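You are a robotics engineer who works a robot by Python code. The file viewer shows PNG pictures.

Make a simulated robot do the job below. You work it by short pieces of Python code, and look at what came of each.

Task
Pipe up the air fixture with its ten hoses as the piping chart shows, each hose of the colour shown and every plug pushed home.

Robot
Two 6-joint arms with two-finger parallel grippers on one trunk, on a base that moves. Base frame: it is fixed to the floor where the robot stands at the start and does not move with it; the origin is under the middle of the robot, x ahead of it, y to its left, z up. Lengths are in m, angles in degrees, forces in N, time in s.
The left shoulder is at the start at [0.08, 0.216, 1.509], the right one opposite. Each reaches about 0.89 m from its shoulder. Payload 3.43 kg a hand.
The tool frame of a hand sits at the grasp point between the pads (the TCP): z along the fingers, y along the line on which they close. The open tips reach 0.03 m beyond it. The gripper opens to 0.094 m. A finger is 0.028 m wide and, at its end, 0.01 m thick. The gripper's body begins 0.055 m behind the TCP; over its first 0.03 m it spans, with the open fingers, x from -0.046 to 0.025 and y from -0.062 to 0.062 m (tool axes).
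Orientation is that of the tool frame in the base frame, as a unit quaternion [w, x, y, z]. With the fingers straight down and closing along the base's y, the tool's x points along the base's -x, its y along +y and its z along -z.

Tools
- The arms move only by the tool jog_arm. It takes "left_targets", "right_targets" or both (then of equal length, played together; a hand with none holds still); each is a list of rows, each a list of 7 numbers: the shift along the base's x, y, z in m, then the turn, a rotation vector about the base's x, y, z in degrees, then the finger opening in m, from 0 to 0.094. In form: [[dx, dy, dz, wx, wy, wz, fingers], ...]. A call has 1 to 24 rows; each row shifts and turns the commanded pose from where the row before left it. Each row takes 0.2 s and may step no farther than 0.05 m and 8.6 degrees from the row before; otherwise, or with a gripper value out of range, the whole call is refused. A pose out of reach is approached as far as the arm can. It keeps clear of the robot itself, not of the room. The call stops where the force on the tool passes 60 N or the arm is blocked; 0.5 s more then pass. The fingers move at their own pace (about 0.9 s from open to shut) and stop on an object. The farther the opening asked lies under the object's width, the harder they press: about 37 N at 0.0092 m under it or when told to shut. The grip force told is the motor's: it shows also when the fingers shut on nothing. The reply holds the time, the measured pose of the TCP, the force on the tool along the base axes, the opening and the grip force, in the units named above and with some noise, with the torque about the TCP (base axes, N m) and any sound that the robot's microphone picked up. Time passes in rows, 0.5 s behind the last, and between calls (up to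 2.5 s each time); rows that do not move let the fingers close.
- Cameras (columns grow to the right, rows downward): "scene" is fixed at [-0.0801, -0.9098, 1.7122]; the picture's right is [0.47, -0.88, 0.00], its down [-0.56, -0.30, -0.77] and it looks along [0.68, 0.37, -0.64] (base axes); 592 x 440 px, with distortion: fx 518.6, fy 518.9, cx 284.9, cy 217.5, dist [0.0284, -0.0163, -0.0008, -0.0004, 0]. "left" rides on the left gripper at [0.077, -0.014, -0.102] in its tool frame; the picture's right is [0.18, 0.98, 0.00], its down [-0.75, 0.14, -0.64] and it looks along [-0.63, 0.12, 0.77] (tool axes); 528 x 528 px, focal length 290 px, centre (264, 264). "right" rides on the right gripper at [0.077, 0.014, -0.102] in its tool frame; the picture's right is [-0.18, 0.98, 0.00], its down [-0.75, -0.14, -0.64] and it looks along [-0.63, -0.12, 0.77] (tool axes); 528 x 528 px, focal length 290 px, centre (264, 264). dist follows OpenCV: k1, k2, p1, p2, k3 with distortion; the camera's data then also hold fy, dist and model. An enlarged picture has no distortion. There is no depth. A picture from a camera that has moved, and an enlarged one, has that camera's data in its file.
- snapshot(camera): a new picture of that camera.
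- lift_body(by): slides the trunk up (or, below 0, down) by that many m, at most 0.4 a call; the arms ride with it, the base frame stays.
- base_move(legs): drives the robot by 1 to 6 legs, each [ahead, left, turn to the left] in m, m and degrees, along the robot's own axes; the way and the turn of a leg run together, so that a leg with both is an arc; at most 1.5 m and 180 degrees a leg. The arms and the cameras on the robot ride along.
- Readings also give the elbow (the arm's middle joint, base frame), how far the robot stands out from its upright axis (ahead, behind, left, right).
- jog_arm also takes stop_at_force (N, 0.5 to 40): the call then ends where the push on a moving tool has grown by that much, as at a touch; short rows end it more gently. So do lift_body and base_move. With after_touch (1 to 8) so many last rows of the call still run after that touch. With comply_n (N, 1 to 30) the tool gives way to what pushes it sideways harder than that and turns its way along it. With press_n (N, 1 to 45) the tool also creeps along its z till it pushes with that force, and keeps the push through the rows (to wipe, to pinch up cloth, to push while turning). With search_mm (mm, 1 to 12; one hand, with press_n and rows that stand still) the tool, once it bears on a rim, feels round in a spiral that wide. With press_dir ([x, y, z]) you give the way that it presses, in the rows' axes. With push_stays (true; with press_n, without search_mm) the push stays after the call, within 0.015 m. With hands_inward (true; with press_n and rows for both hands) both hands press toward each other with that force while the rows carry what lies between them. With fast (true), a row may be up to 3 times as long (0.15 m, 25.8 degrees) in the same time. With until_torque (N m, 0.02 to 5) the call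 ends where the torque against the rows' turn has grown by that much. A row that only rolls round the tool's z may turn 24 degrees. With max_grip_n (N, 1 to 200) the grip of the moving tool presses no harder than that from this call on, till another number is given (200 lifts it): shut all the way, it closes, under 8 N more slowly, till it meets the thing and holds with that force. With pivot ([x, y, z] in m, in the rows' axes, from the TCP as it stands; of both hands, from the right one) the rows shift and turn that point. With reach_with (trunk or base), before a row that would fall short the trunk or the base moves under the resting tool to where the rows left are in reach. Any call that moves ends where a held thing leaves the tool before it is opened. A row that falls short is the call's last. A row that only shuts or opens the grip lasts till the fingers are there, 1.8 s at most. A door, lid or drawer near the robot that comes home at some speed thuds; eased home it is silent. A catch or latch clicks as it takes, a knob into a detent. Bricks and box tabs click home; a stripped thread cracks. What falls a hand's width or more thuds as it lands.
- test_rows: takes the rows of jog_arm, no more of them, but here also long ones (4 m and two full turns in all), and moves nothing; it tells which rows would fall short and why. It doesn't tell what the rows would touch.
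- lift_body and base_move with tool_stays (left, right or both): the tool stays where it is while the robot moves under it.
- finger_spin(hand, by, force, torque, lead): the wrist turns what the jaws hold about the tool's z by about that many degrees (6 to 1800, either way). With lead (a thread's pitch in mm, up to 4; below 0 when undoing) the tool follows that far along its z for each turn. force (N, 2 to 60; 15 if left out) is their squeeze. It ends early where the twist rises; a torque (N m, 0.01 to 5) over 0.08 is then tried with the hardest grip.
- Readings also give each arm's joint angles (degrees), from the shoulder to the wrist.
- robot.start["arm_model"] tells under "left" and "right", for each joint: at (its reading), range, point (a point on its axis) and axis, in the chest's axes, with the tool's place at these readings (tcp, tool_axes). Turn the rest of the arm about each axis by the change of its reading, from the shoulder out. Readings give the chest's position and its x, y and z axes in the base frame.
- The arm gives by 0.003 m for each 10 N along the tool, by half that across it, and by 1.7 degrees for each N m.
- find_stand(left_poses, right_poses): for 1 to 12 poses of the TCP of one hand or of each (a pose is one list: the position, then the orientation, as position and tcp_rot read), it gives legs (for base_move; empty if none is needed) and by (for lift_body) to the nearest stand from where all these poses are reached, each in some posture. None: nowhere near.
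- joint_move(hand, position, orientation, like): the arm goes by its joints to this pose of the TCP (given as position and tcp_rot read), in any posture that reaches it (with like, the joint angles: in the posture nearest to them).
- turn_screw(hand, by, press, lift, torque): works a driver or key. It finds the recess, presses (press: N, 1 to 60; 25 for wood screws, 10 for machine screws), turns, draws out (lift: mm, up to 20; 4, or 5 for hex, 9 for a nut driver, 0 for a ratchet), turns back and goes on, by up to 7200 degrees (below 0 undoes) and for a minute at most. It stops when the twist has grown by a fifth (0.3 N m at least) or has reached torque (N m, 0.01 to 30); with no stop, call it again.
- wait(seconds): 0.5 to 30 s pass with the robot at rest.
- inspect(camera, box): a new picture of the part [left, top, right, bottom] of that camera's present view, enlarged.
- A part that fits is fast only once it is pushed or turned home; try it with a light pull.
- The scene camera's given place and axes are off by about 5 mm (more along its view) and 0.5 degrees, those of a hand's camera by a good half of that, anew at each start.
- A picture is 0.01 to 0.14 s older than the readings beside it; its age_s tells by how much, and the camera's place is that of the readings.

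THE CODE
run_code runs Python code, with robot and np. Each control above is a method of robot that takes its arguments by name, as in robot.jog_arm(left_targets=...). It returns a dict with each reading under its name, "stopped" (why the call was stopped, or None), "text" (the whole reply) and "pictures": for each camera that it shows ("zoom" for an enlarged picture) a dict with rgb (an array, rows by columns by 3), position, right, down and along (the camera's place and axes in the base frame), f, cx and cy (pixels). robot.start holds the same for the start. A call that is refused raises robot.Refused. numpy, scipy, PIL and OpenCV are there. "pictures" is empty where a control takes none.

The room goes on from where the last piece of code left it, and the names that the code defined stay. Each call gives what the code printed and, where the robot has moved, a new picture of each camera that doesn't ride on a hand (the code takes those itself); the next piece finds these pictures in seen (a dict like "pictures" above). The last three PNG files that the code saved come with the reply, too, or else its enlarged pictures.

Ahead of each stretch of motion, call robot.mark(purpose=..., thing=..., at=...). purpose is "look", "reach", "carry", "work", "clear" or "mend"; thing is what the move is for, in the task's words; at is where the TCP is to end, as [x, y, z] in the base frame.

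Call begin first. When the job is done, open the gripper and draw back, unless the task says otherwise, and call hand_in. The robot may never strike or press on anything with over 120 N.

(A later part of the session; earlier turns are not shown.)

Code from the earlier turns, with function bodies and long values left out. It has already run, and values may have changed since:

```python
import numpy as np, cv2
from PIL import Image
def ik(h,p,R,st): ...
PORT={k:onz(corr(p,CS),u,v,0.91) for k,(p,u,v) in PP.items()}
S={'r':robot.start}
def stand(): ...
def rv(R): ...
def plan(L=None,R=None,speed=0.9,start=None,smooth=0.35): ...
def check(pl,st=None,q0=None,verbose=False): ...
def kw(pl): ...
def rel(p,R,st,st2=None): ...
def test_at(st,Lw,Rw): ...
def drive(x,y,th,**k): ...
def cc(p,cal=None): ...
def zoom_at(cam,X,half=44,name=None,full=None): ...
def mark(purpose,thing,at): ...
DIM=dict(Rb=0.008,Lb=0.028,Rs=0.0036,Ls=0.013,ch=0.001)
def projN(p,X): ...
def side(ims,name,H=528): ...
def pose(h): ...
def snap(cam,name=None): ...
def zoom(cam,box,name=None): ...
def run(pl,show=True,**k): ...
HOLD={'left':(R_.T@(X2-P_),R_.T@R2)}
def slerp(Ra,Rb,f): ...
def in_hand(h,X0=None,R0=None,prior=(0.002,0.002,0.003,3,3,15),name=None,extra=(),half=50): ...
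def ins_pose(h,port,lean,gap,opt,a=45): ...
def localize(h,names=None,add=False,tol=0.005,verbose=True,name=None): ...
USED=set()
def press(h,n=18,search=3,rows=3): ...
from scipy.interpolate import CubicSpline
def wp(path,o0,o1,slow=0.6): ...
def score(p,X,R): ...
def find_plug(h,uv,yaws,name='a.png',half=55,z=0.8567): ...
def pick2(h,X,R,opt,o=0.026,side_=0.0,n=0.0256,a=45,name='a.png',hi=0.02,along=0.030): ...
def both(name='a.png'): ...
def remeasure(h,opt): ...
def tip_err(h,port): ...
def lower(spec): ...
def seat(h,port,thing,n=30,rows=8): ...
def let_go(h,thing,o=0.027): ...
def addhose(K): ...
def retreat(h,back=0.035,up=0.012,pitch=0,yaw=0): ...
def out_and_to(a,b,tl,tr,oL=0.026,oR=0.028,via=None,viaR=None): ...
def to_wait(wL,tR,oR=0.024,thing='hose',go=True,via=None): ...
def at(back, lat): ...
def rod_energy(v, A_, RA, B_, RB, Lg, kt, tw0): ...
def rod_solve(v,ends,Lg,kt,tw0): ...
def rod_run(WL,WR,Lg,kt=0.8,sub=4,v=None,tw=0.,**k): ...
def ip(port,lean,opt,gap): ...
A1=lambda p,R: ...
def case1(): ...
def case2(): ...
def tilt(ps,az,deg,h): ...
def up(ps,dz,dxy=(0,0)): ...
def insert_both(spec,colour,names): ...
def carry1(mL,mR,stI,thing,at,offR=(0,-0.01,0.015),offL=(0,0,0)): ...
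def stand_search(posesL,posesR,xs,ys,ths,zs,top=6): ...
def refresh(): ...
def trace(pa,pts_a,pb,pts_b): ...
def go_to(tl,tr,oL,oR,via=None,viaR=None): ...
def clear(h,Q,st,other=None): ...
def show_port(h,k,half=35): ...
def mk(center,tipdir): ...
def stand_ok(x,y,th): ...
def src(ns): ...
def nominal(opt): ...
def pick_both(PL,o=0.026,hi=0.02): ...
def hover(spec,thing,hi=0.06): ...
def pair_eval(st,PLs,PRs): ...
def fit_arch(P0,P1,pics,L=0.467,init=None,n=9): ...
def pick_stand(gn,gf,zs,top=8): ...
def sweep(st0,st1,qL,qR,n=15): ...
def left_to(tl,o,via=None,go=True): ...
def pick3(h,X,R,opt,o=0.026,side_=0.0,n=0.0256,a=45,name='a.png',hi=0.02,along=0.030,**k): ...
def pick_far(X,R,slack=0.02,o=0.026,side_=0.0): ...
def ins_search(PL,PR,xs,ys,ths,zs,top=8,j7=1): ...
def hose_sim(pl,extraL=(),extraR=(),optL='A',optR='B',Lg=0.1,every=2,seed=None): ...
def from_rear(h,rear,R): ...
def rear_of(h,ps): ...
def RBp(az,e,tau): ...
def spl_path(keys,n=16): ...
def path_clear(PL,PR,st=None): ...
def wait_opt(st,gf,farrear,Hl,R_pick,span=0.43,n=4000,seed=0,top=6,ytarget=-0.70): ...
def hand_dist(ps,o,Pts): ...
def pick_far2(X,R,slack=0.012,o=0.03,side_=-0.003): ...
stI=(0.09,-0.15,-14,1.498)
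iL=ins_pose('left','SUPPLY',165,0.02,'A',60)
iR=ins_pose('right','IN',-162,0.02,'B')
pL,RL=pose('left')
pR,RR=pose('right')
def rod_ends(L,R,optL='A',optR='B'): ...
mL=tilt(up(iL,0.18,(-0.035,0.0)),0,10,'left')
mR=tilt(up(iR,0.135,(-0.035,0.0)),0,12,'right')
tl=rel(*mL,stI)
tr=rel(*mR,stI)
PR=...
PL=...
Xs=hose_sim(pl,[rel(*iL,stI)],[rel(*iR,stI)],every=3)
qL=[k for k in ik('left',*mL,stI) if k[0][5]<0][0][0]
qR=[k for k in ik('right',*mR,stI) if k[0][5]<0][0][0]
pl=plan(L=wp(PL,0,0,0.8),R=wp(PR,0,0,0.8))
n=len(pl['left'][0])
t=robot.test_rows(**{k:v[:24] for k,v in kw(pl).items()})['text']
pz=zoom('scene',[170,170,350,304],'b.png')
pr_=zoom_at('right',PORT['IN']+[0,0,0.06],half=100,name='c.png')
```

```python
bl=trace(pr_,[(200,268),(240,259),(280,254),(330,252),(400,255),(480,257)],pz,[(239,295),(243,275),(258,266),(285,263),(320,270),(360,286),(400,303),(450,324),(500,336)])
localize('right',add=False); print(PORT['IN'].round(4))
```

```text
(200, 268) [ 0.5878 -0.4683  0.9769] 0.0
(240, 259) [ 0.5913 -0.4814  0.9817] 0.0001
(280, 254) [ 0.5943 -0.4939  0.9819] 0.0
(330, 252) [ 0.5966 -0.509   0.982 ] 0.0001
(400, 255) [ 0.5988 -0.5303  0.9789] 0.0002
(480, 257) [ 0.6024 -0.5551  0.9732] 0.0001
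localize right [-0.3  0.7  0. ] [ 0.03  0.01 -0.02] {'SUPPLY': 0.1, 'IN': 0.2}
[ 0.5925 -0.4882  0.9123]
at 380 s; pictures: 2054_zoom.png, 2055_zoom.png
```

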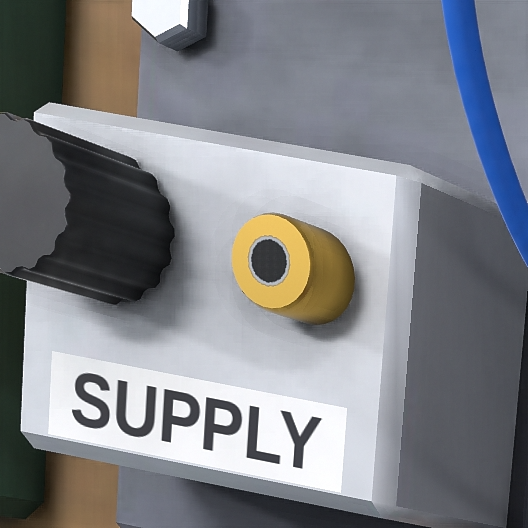

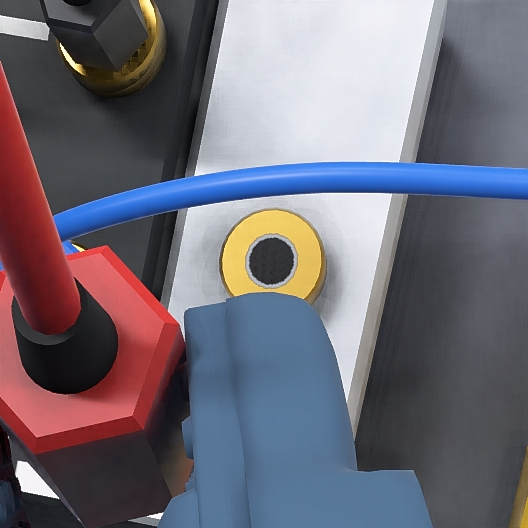

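```python
hL=ins_pose('left','SUPPLY',165,0.028,'A',60); hR=up(ins_pose('right','IN',-162,0.016,'B'),0,(-0.022,-0.005))
pL,RL=pose('left'); pR,RR=pose('right')
PL=spl_path([(0,(pL,RL)),(0.55,(hL[0]+[-0.012,0,0.075],slerp(RL,hL[1],0.8))),(1,hL)]); PR=spl_path([(0,(pR,RR)),(0.55,(hR[0]+[-0.008,0.0,0.06],slerp(RR,hR[1],0.8))),(1,hR)])
path_clear(PL,PR); pl=plan(L=wp(PL,0,0,0.45),R=wp(PR,0,0,0.45)); check(pl); t=robot.test_rows(**kw(pl))['text']; print(t)
BL=CubicSpline(np.linspace(0,1,8),np.vstack([[0.582,-0.45,0.948],[0.585,-0.456,0.968],bl]))(np.linspace(0,1,60))
d=[float(hand_dist(p[:2],0.016,BL).min()) for p in pl['right'][1]]; print(d,hand_dist(ins_pose('right','IN',-162,0.012,'B'),0.016,BL))
if 'every row' in t and min(d)>0.005:
    mark('carry','red hose',hL[0]); r=run(pl); vis=[]
    if not r['stopped']:
        localize('right',add=True); in_hand('right',prior=(0.002,0.002,0.0005,1.5,2,15)); v=S['vis']+[show_port('right','IN')]
        remeasure('left','A'); side(S['vis']+[show_port('left','SUPPLY')]+v,'c.png',H=400); both(); zoom('scene',[110,120,400,335],'b.png')
```

```text
hard L 0.030 R 0.015 soft L 0.069 R 0.010 trunk 0.068 0.070 other 0.218
left 5 rows; margins [12, 19, 26, 34, 41, 47] max jump 12 end q [-30. -14.   0. 100. -46. -37.  54.]
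right 5 rows; margins [15, 25, 34, 39, 43, 46] max jump 10 end q [ 14.  -3.   0.  96.  34. -64. 126.]
arm gap [0.31, 0.31, 0.31, 0.31, 0.31, 0.31]
every row is in reach
[0.11, 0.0812, 0.0545, 0.0297, 0.0161, 0.0177] [0.058  0.0069 0.014  0.0059]
t 381.2 stopped None stand [  0.087  -0.151 -14.211   1.498]
   left [0.5788, -0.1902, 0.9801] F [0.3, 0.2, -0.1] T [0.03, 0.01, 0.04] w 0.0142 g 37.2
   right [0.5461, -0.5016, 0.9684] F [-0.9, 0.3, -0.1] T [0.0, 0.04, 0.01] w 0.0143 g 36.6
  > left joints allow a turn about the tool's z of: [220.0, -120.0]
  > right joints allow a turn about the tool's z of: [40.0, -290.0]
  > stops so far: 1, the hardest at 66 N
   est left [ 0.5788 -0.1902  0.979 ] err [-0.4 -0.   0.3] [ 0.03  0.18 -0.08]
   est right [ 0.5469 -0.5012  0.9691] err [ 0.2 -0.5 -0.3] [ 0.02  0.01 -0.14]
right no ports seen
fit [ 0.5708 -0.4939  0.9403] axis [-0.001 -0.009 -1.   ] shift(plug axes) [0.2 0.  0. ] [-0.3  0.5 -1. ] sd [0.1  0.13 0.47] [0.3 0.2 0.8] inl [(85, 0.99)] 
in tool right [-0.0021  0.0001  0.0381] axis [-0.698 -0.     0.716] u [0.04 1.   0.04]
localize left [ 0.1  1.3 -0.1] [0.02 0.   0.01] {'SUPPLY': 0.2}
fit [ 0.6065 -0.1961  0.9526] axis [-0.     0.004 -1.   ] shift(plug axes) [ 0.1 -0.2  0. ] [-0.1  0.2 -0.2] sd [0.05 0.32 0.07] [0.8 0.3 0.9] inl [(133, 0.88)] 
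in tool left [ 0.0095 -0.0002  0.0376] axis [ 0.879 -0.013  0.476] u [0.01 1.   0.  ]
at 382 s; pictures: scene, c.png, a.png, b.png
```

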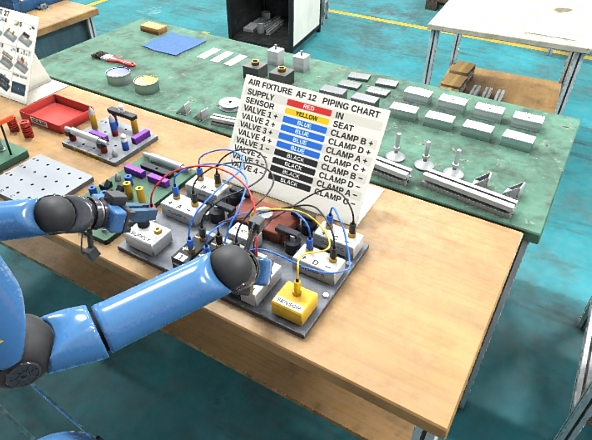

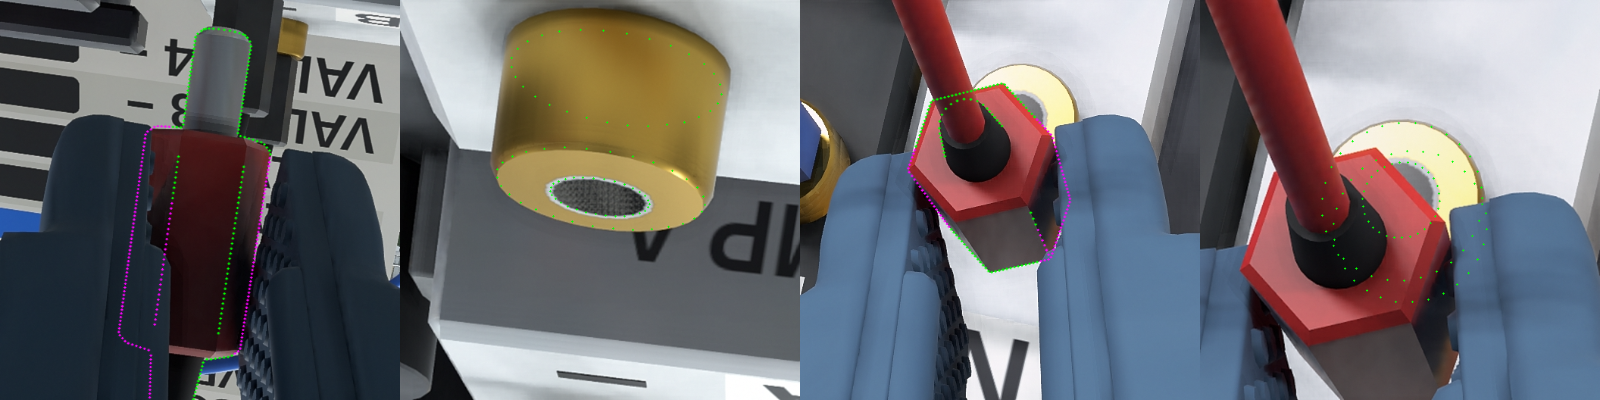

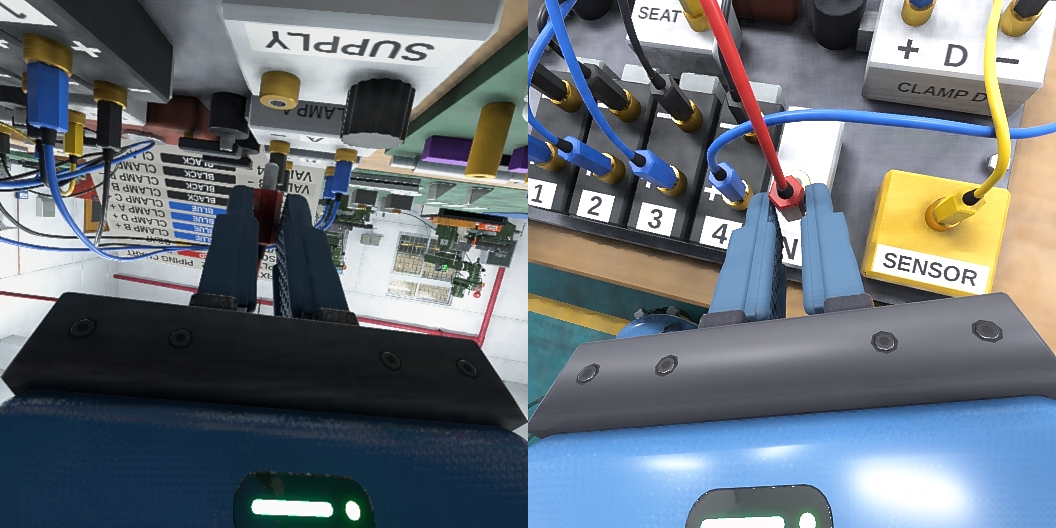

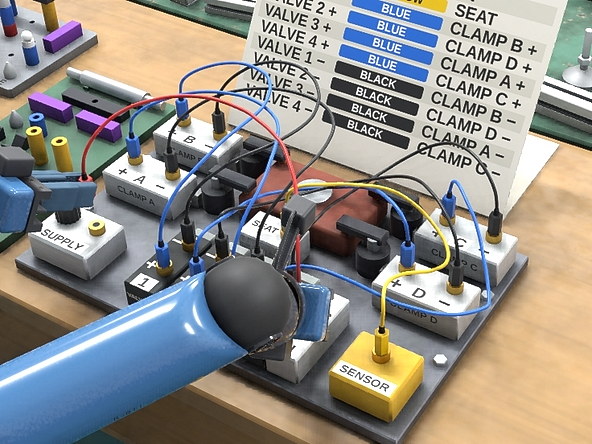

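```python
gL=ins_pose('left','SUPPLY',165,0.002,'A',60); gR=ins_pose('right','IN',-162,0.002,'B')
mark('carry','red hose',gR[0])
r=run(plan(L=[up(gL,0.009)+(0,0.3),gL+(0,0.22)],R=[up(gR,0.009)+(0,0.3),gR+(0,0.22)],smooth=0.15))
side([show_port('right','IN',45),snap('right')['rgb'],show_port('left','SUPPLY',45)],'c.png')
if not r['stopped'] and np.abs(r['right_contact_force']).max()<3 and np.abs(r['left_contact_force']).max()<3:
    if seat('right','IN','red hose plug into IN'):
        let_go('right','red hose')
        print(tip_err('left','SUPPLY')); side([show_port('left','SUPPLY',45),snap('left')['rgb'],snap('right')['rgb']],'a.png')
```

```text
t 382.7 stopped None stand [  0.086  -0.152 -14.217   1.498]
   left [0.5781, -0.1893, 0.9535] F [0.1, 0.2, 0.2] T [-0.02, 0.0, -0.01] w 0.0142 g 37.1
   right [0.568, -0.4953, 0.9539] F [0.4, 0.2, -0.4] T [-0.01, 0.0, 0.02] w 0.0143 g 36.6
  > left joints allow a turn about the tool's z of: [230.0, -110.0]
  > right joints allow a turn about the tool's z of: [40.0, -290.0]
  > stops so far: 1, the hardest at 66 N
   est left [ 0.5791 -0.1902  0.9528] err [-0.3  0.1 -0. ] [-0.07 -0.05 -0.04]
   est right [ 0.5686 -0.4954  0.9553] err [-0.   0.5  0. ] [ 0.08 -0.03 -0.06]
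right no ports seen
tip err [-0.   0.5  2. ]
t 384.8 stopped None stand [  0.084  -0.149 -14.211   1.498]
   left [0.577, -0.1886, 0.9539] F [1.3, 0.0, 0.3] T [0.03, 0.02, 0.0] w 0.0142 g 37.0
   right [0.5678, -0.4954, 0.9389] F [-2.2, 1.0, 27.9] T [0.29, -0.59, 0.03] w 0.0143 g 37.2
  > right joints allow a turn about the tool's z of: [50.0, -290.0]
  > heard: snap
  > stops so far: 1, the hardest at 66 N
front-port [ 1.4  0.5 -0.5] SNAP
t 386.0 stopped None stand [  0.088  -0.15  -14.217   1.498]
   left [0.5786, -0.19, 0.9537] F [0.1, 0.5, 0.4] T [-0.02, 0.0, -0.03] w 0.0142 g 37.0
   right [0.5644, -0.4966, 0.9349] F [1.0, -0.1, -0.1] T [-0.01, -0.01, -0.02] w 0.0275 g 0.0
  > right joints allow a turn about the tool's z of: [50.0, -290.0]
  > stops so far: 1, the hardest at 66 N
[-2.94914605e-04 -4.03969845e-05  2.18030112e-03]
at 386 s; pictures: scene, c.png, a.png
```

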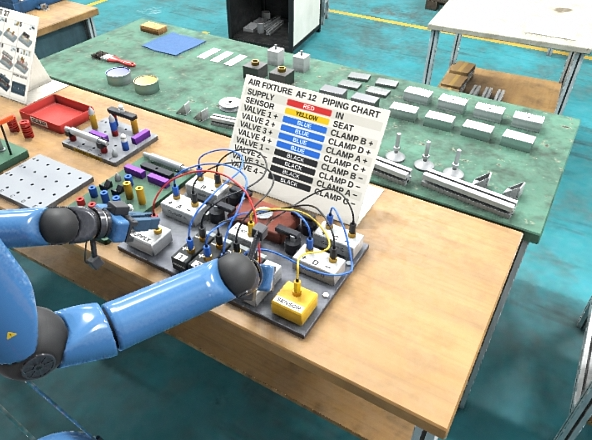

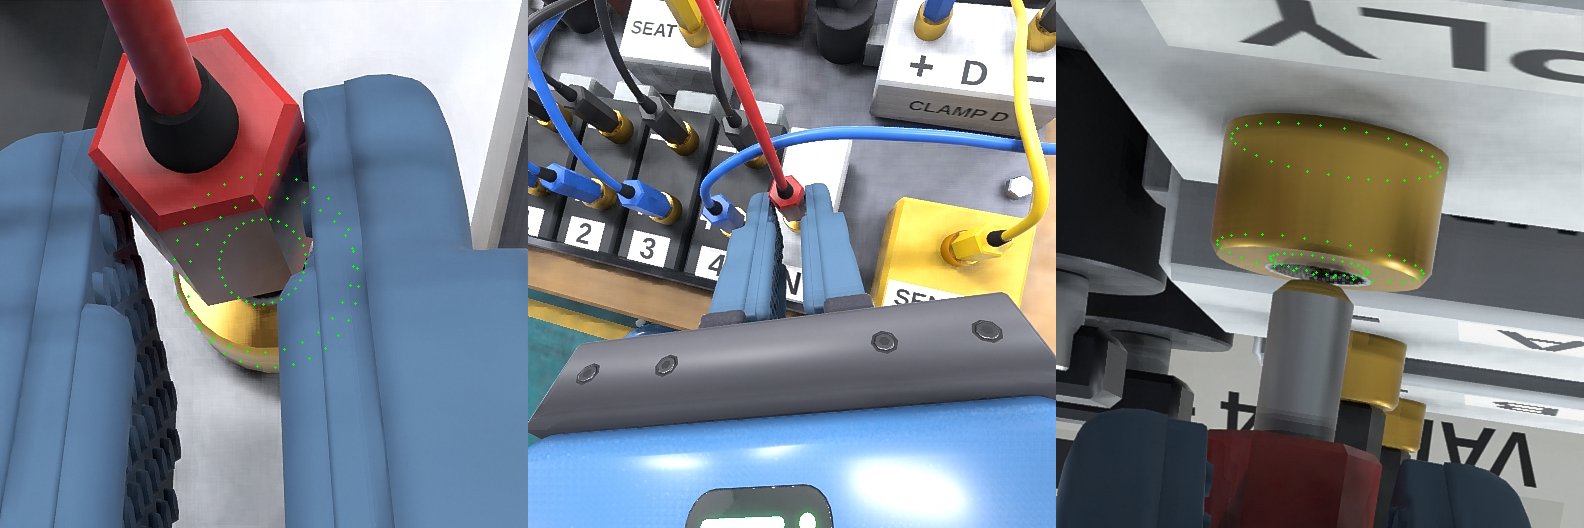

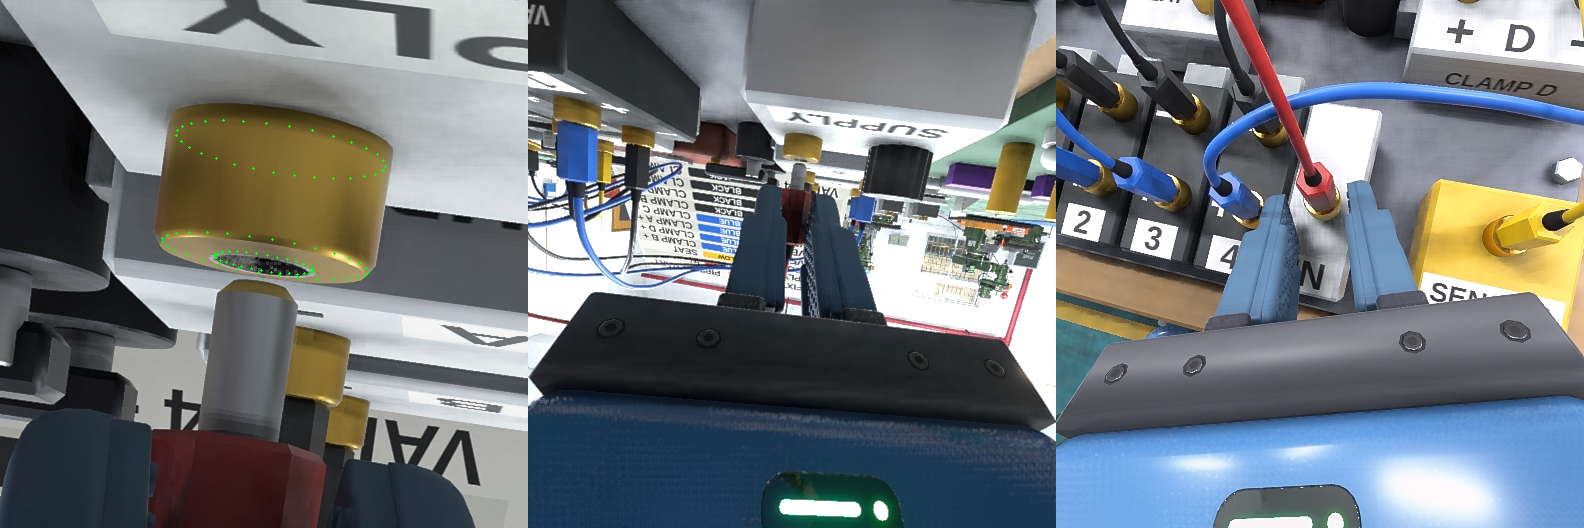

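```python
def seat2(h,port,thing,n=30,rows=8):
    e=tip_err(h,port); print('tip err',(e*1e3).round(1)); mark('work',thing,pose(h)[0]-e-[0,0,DIM['Ls']])
    r=press(h,n=n,search=0,rows=rows); ok='snap' in r['text']; print('front-port',((tip_err(h,port)+[0,0,DIM['Ls']])*1e3).round(1),'SNAP' if ok else 'no snap')
    if ok: USED.add(port)
    return ok
if seat2('left','SUPPLY','red hose plug into SUPPLY'): let_go('left','red hose')
print(len(USED)); side([show_port('left','SUPPLY',55),snap('left')['rgb'],snap('right')['rgb']],'a.png'); pa=zoom('scene',[110,120,400,335],'b.png')
```

```text
tip err [-0.3 -0.   2.2]
t 387.8 stopped None stand [  0.084  -0.15  -14.206   1.498]
   left [0.578, -0.1902, 0.938] F [-0.2, 4.7, 28.8] T [-0.07, -0.64, 0.08] w 0.0142 g 36.9
   right [0.5619, -0.4958, 0.9362] F [0.1, 0.0, -0.6] T [0.01, 0.05, -0.01] w 0.0275 g 0.0
  > left joints allow a turn about the tool's z of: [240.0, -100.0]
  > heard: snap
  > stops so far: 1, the hardest at 66 N
front-port [ 0.7 -0.4 -0.4] SNAP
t 389.0 stopped None stand [  0.087  -0.152 -14.217   1.498]
   left [0.5775, -0.1871, 0.9352] F [0.5, -0.1, 0.1] T [-0.03, 0.0, 0.0] w 0.0267 g 0.0
   right [0.5636, -0.4965, 0.9341] F [-0.2, 0.4, -0.2] T [0.01, -0.01, -0.01] w 0.0275 g 0.0
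  > left joints allow a turn about the tool's z of: [240.0, -100.0]
  > stops so far: 1, the hardest at 66 N
20
at 389 s; pictures: scene, a.png, b.png
```

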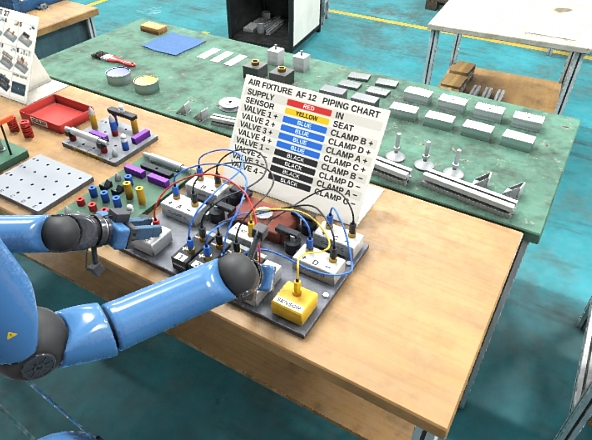

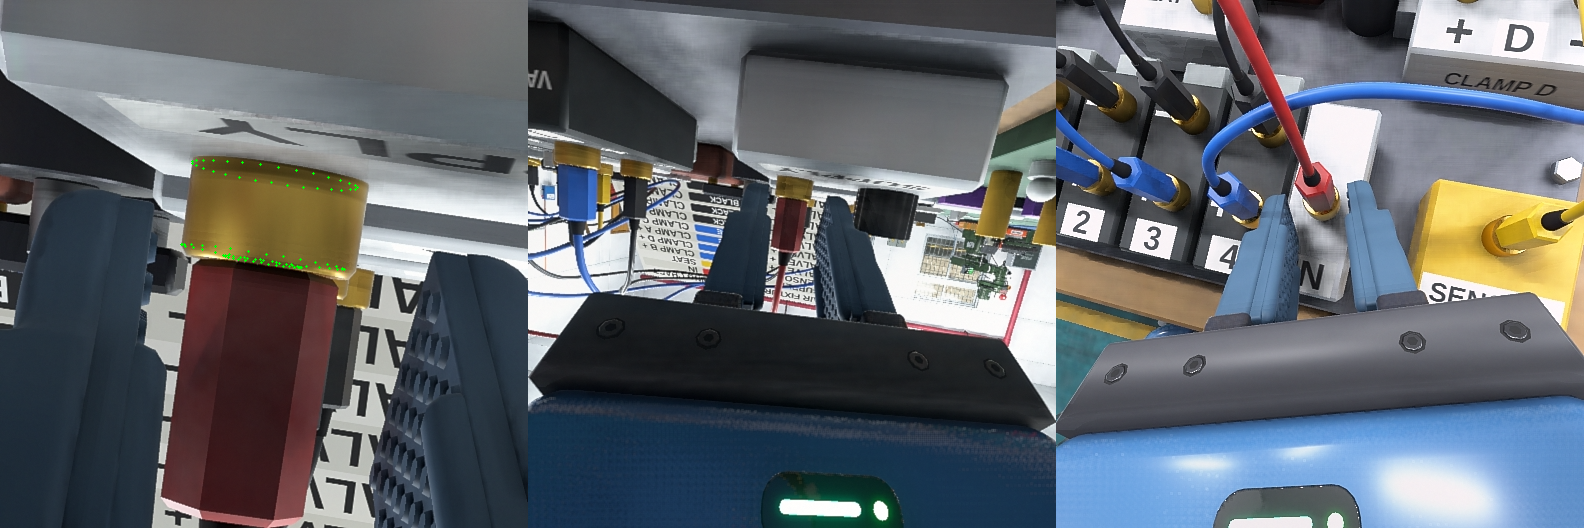

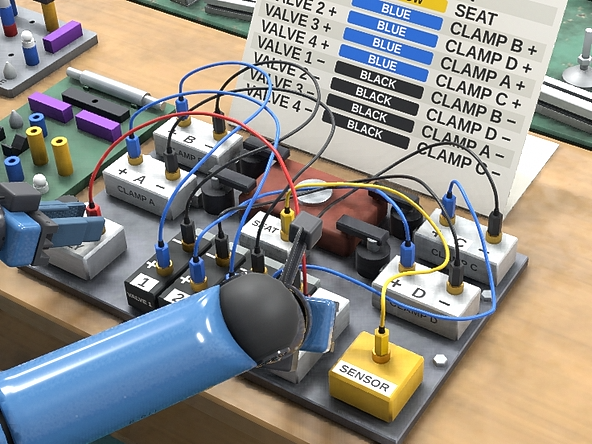

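```python
a=retreat('left',0.045,0.004); b=retreat('right',0.045,0.004)
a2=(np.array([0.46,-0.15,1.02]),a[1]); b2=(np.array([0.45,-0.60,1.04]),b[1])
pl=plan(L=[a+(0.027,0.55),a2+(0.06,0.7)],R=[b+(0.027,0.55),b2+(0.06,0.7)],smooth=0.15); check(pl); t=robot.test_rows(**kw(pl))['text']; print(t)
print([float(hand_dist(p[:2],p[2],BL).min()) for p in pl['right'][1]]); print(np.round([np.r_[x[0],y[0]] for x,y in zip(pl['left'][1],pl['right'][1])],3))
if 'every row' in t:
    mark('clear','red hose',a2[0]); r=run(pl); both(); zoom('scene',[110,130,390,338],'b.png')
```

```text
left 6 rows; margins [53, 50, 46, 41, 36, 32, 28] max jump 6 end q [-50. -32.   0. 119. -56. -54.  70.]
right 6 rows; margins [48, 47, 48, 43, 38, 32, 27] max jump 6 end q [ 38.  -3.   0. 109.  41. -88. 115.]
arm gap [0.31, 0.32, 0.34, 0.35, 0.34, 0.34, 0.33]
every row is in reach
[0.0139, 0.016, 0.0342, 0.0524, 0.0791, 0.1092, 0.1387]
[[ 0.577 -0.188  0.934  0.565 -0.496  0.935]
 [ 0.556 -0.182  0.949  0.548 -0.502  0.955]
 [ 0.535 -0.176  0.963  0.53  -0.512  0.974]
 [ 0.516 -0.17   0.977  0.51  -0.533  0.991]
 [ 0.497 -0.163  0.992  0.49  -0.555  1.007]
 [ 0.479 -0.157  1.006  0.47  -0.578  1.024]
 [ 0.46  -0.15   1.02   0.45  -0.6    1.04 ]]
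t 391.3 stopped None stand [  0.087  -0.15  -14.217   1.498]
   left [0.4584, -0.1499, 1.019] F [0.1, -0.1, -0.7] T [-0.01, 0.02, -0.02] w 0.0602 g 0.0
   right [0.4503, -0.5996, 1.0398] F [1.2, -0.4, 0.6] T [0.02, 0.02, 0.0] w 0.0604 g 0.1
  > left joints allow a turn about the tool's z of: [240.0, -100.0]
  > right joints allow a turn about the tool's z of: [50.0, -280.0]
  > stops so far: 1, the hardest at 66 N
   est left [ 0.4591 -0.15    1.0192] err [-0.9 -0.  -0.8] [-0.11 -0.1   0.02]
   est right [ 0.4508 -0.5995  1.0402] err [0.8 0.5 0.2] [-0.03 -0.1   0.19]
at 391 s; pictures: scene, a.png, b.png
```

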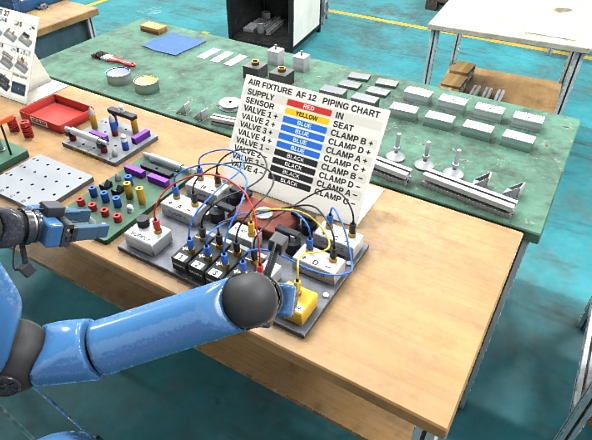

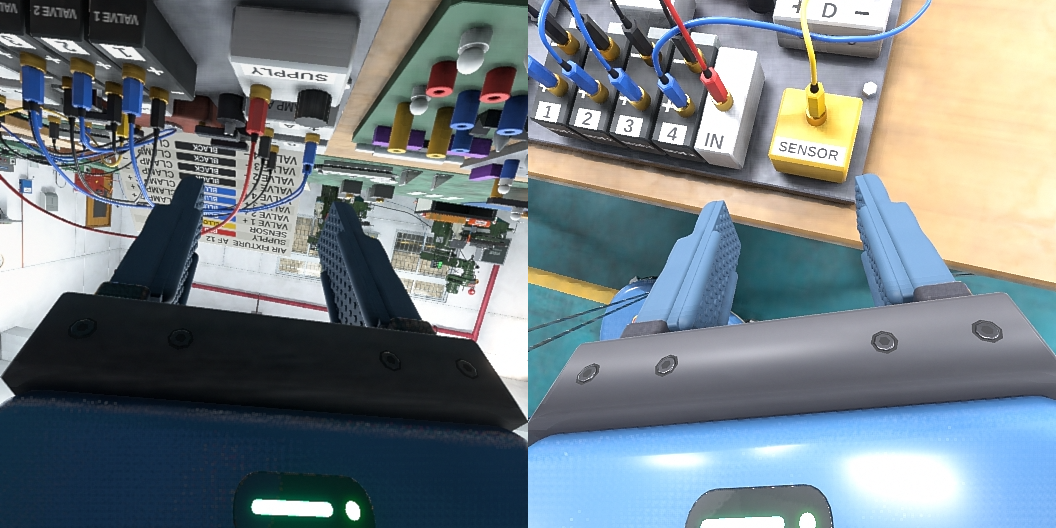

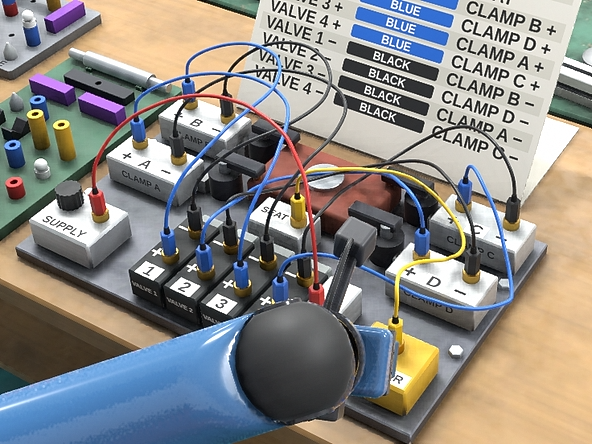

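```python
tiles=[]
for k in ['SUPPLY','IN','SENSOR','SEAT','1+','B+','2+','D+','3+','A+','4+','C+','1-','B-','2-','D-','3-','A-','4-','C-']:
    cam='right' if k in('IN','SENSOR','4+','4-') else 'scene'
    p=zoom_at(cam,PORT[k]+[0,0,0.012],half=37 if cam=='scene' else 44); c=cc(p); im=p['rgb'].copy()
    u,v=projN(c,(PORT[k]+[0,0,0.012])[None])[0]; s=int(0.032*c['f']/((PORT[k]-c['position'])@c['along']))
    uu,vv=projN(c,(PORT[k]+[0,0,0.0355])[None])[0]; cv2.circle(im,(int(uu),int(vv)),2,(0,255,0),-1)
    im=cv2.copyMakeBorder(im,300,300,300,300,cv2.BORDER_CONSTANT); t=cv2.resize(im[int(v)+300-s:int(v)+300+s,int(u)+300-s:int(u)+300+s],(260,260),interpolation=cv2.INTER_CUBIC); cv2.putText(t,k,(4,22),0,0.7,(255,0,255),2); tiles.append(t)
Image.fromarray(np.vstack([np.hstack(tiles[i:i+5]) for i in range(0,20,5)])).save('a.png')
zoom('scene',[215,68,400,205],'b.png'); zoom('scene',[150,140,370,304],'c.png')
```

```text
at 391 s; pictures: a.png, b.png, c.png
```

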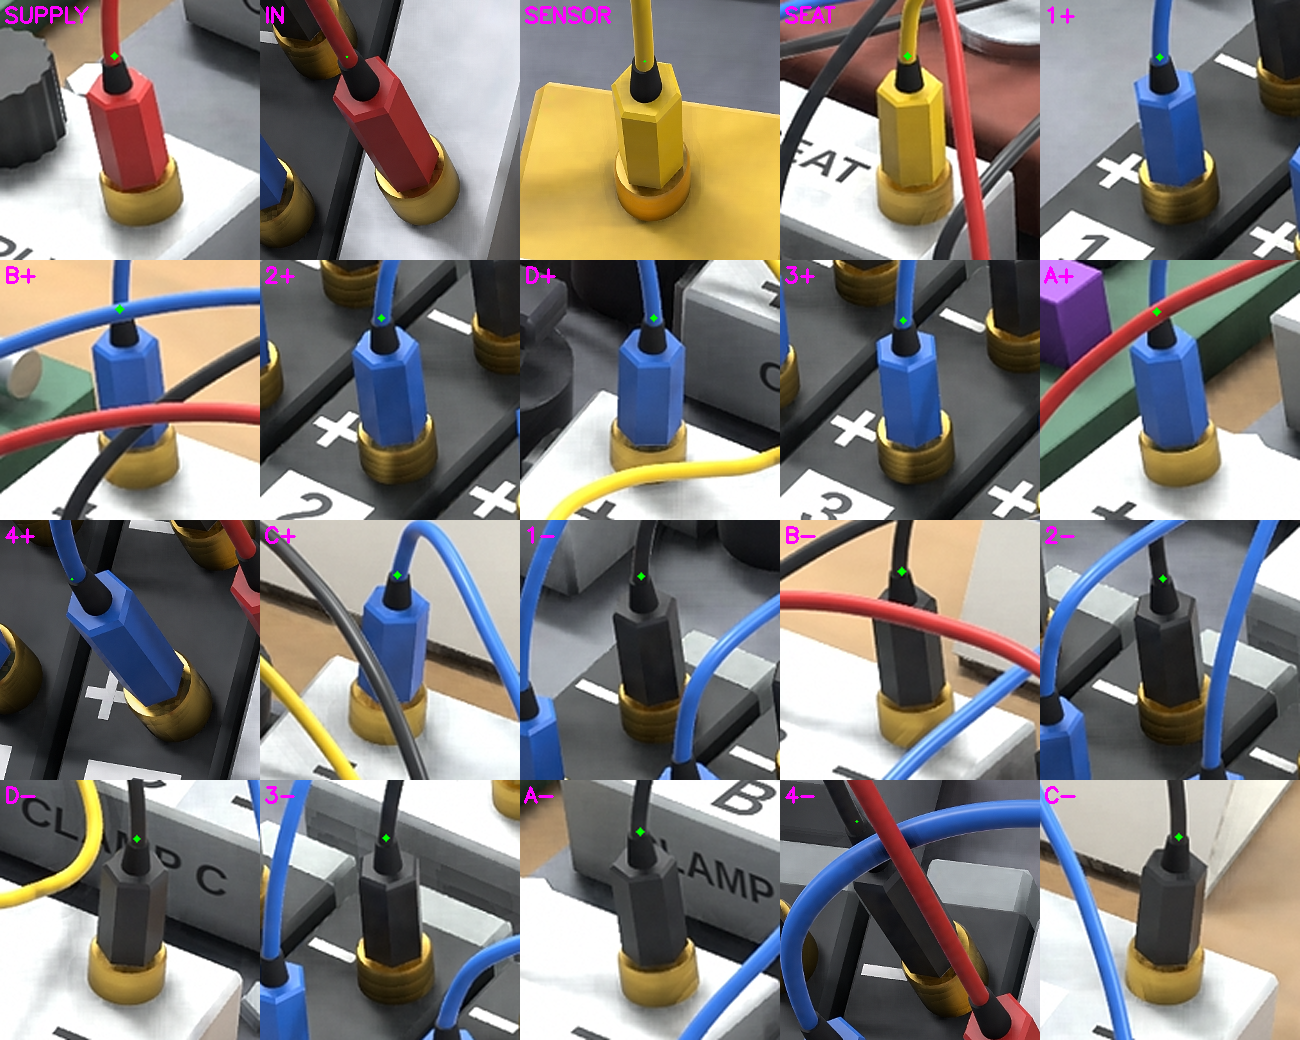

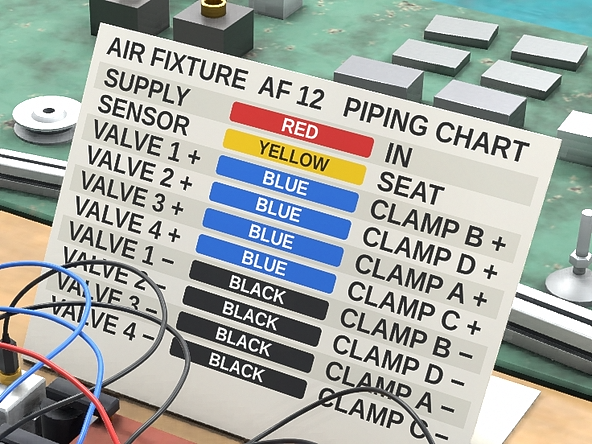

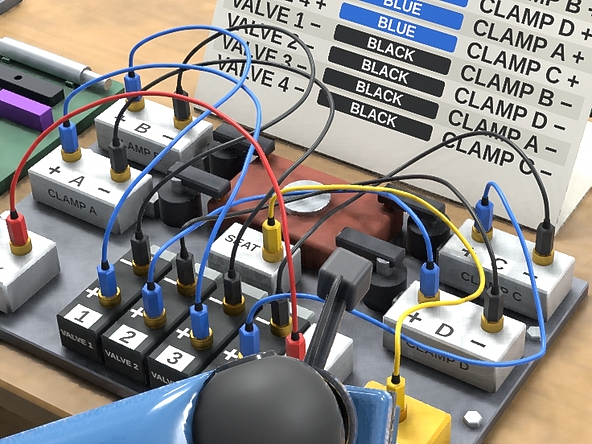

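```python
s0=robot.start['pictures']['scene']['rgb']; s1=snap('scene')['rgb']; d=np.abs(cv2.GaussianBlur(s0,(0,0),1).astype(int)-cv2.GaussianBlur(s1,(0,0),1).astype(int)).max(-1)
side([s0,s1,np.dstack([np.clip(d*3,0,255).astype(np.uint8)]*3)],'a.png',H=440)
```

```text
at 391 s; pictures: a.png
```

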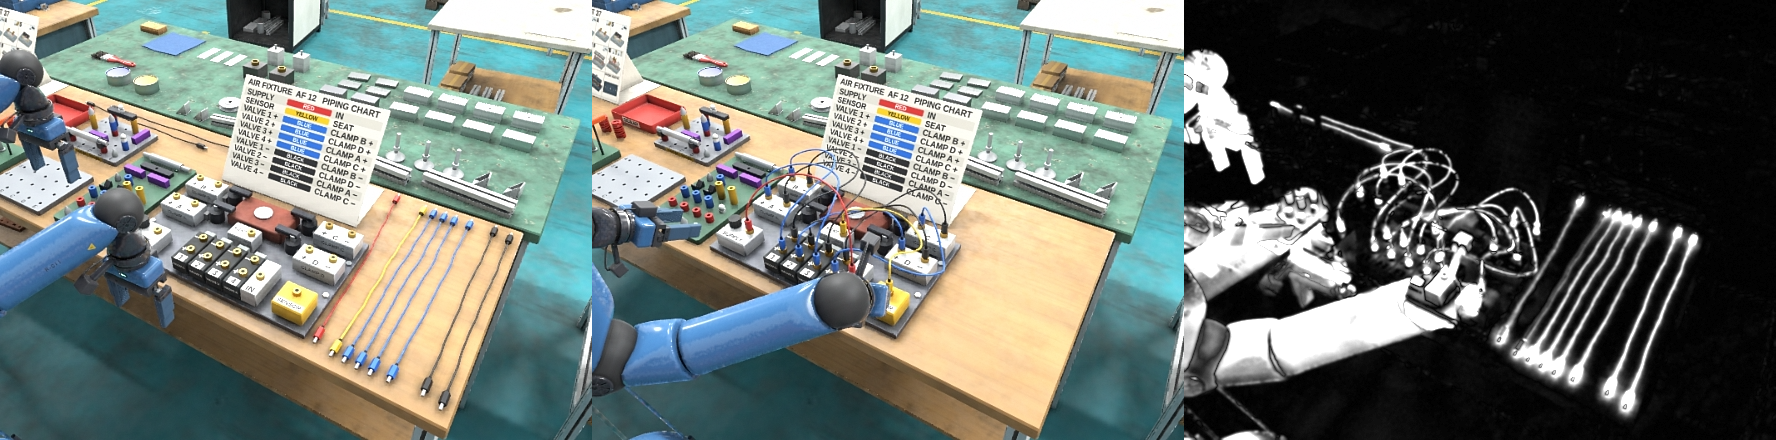

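Request:
hand_in()

```text
Handed in.
```

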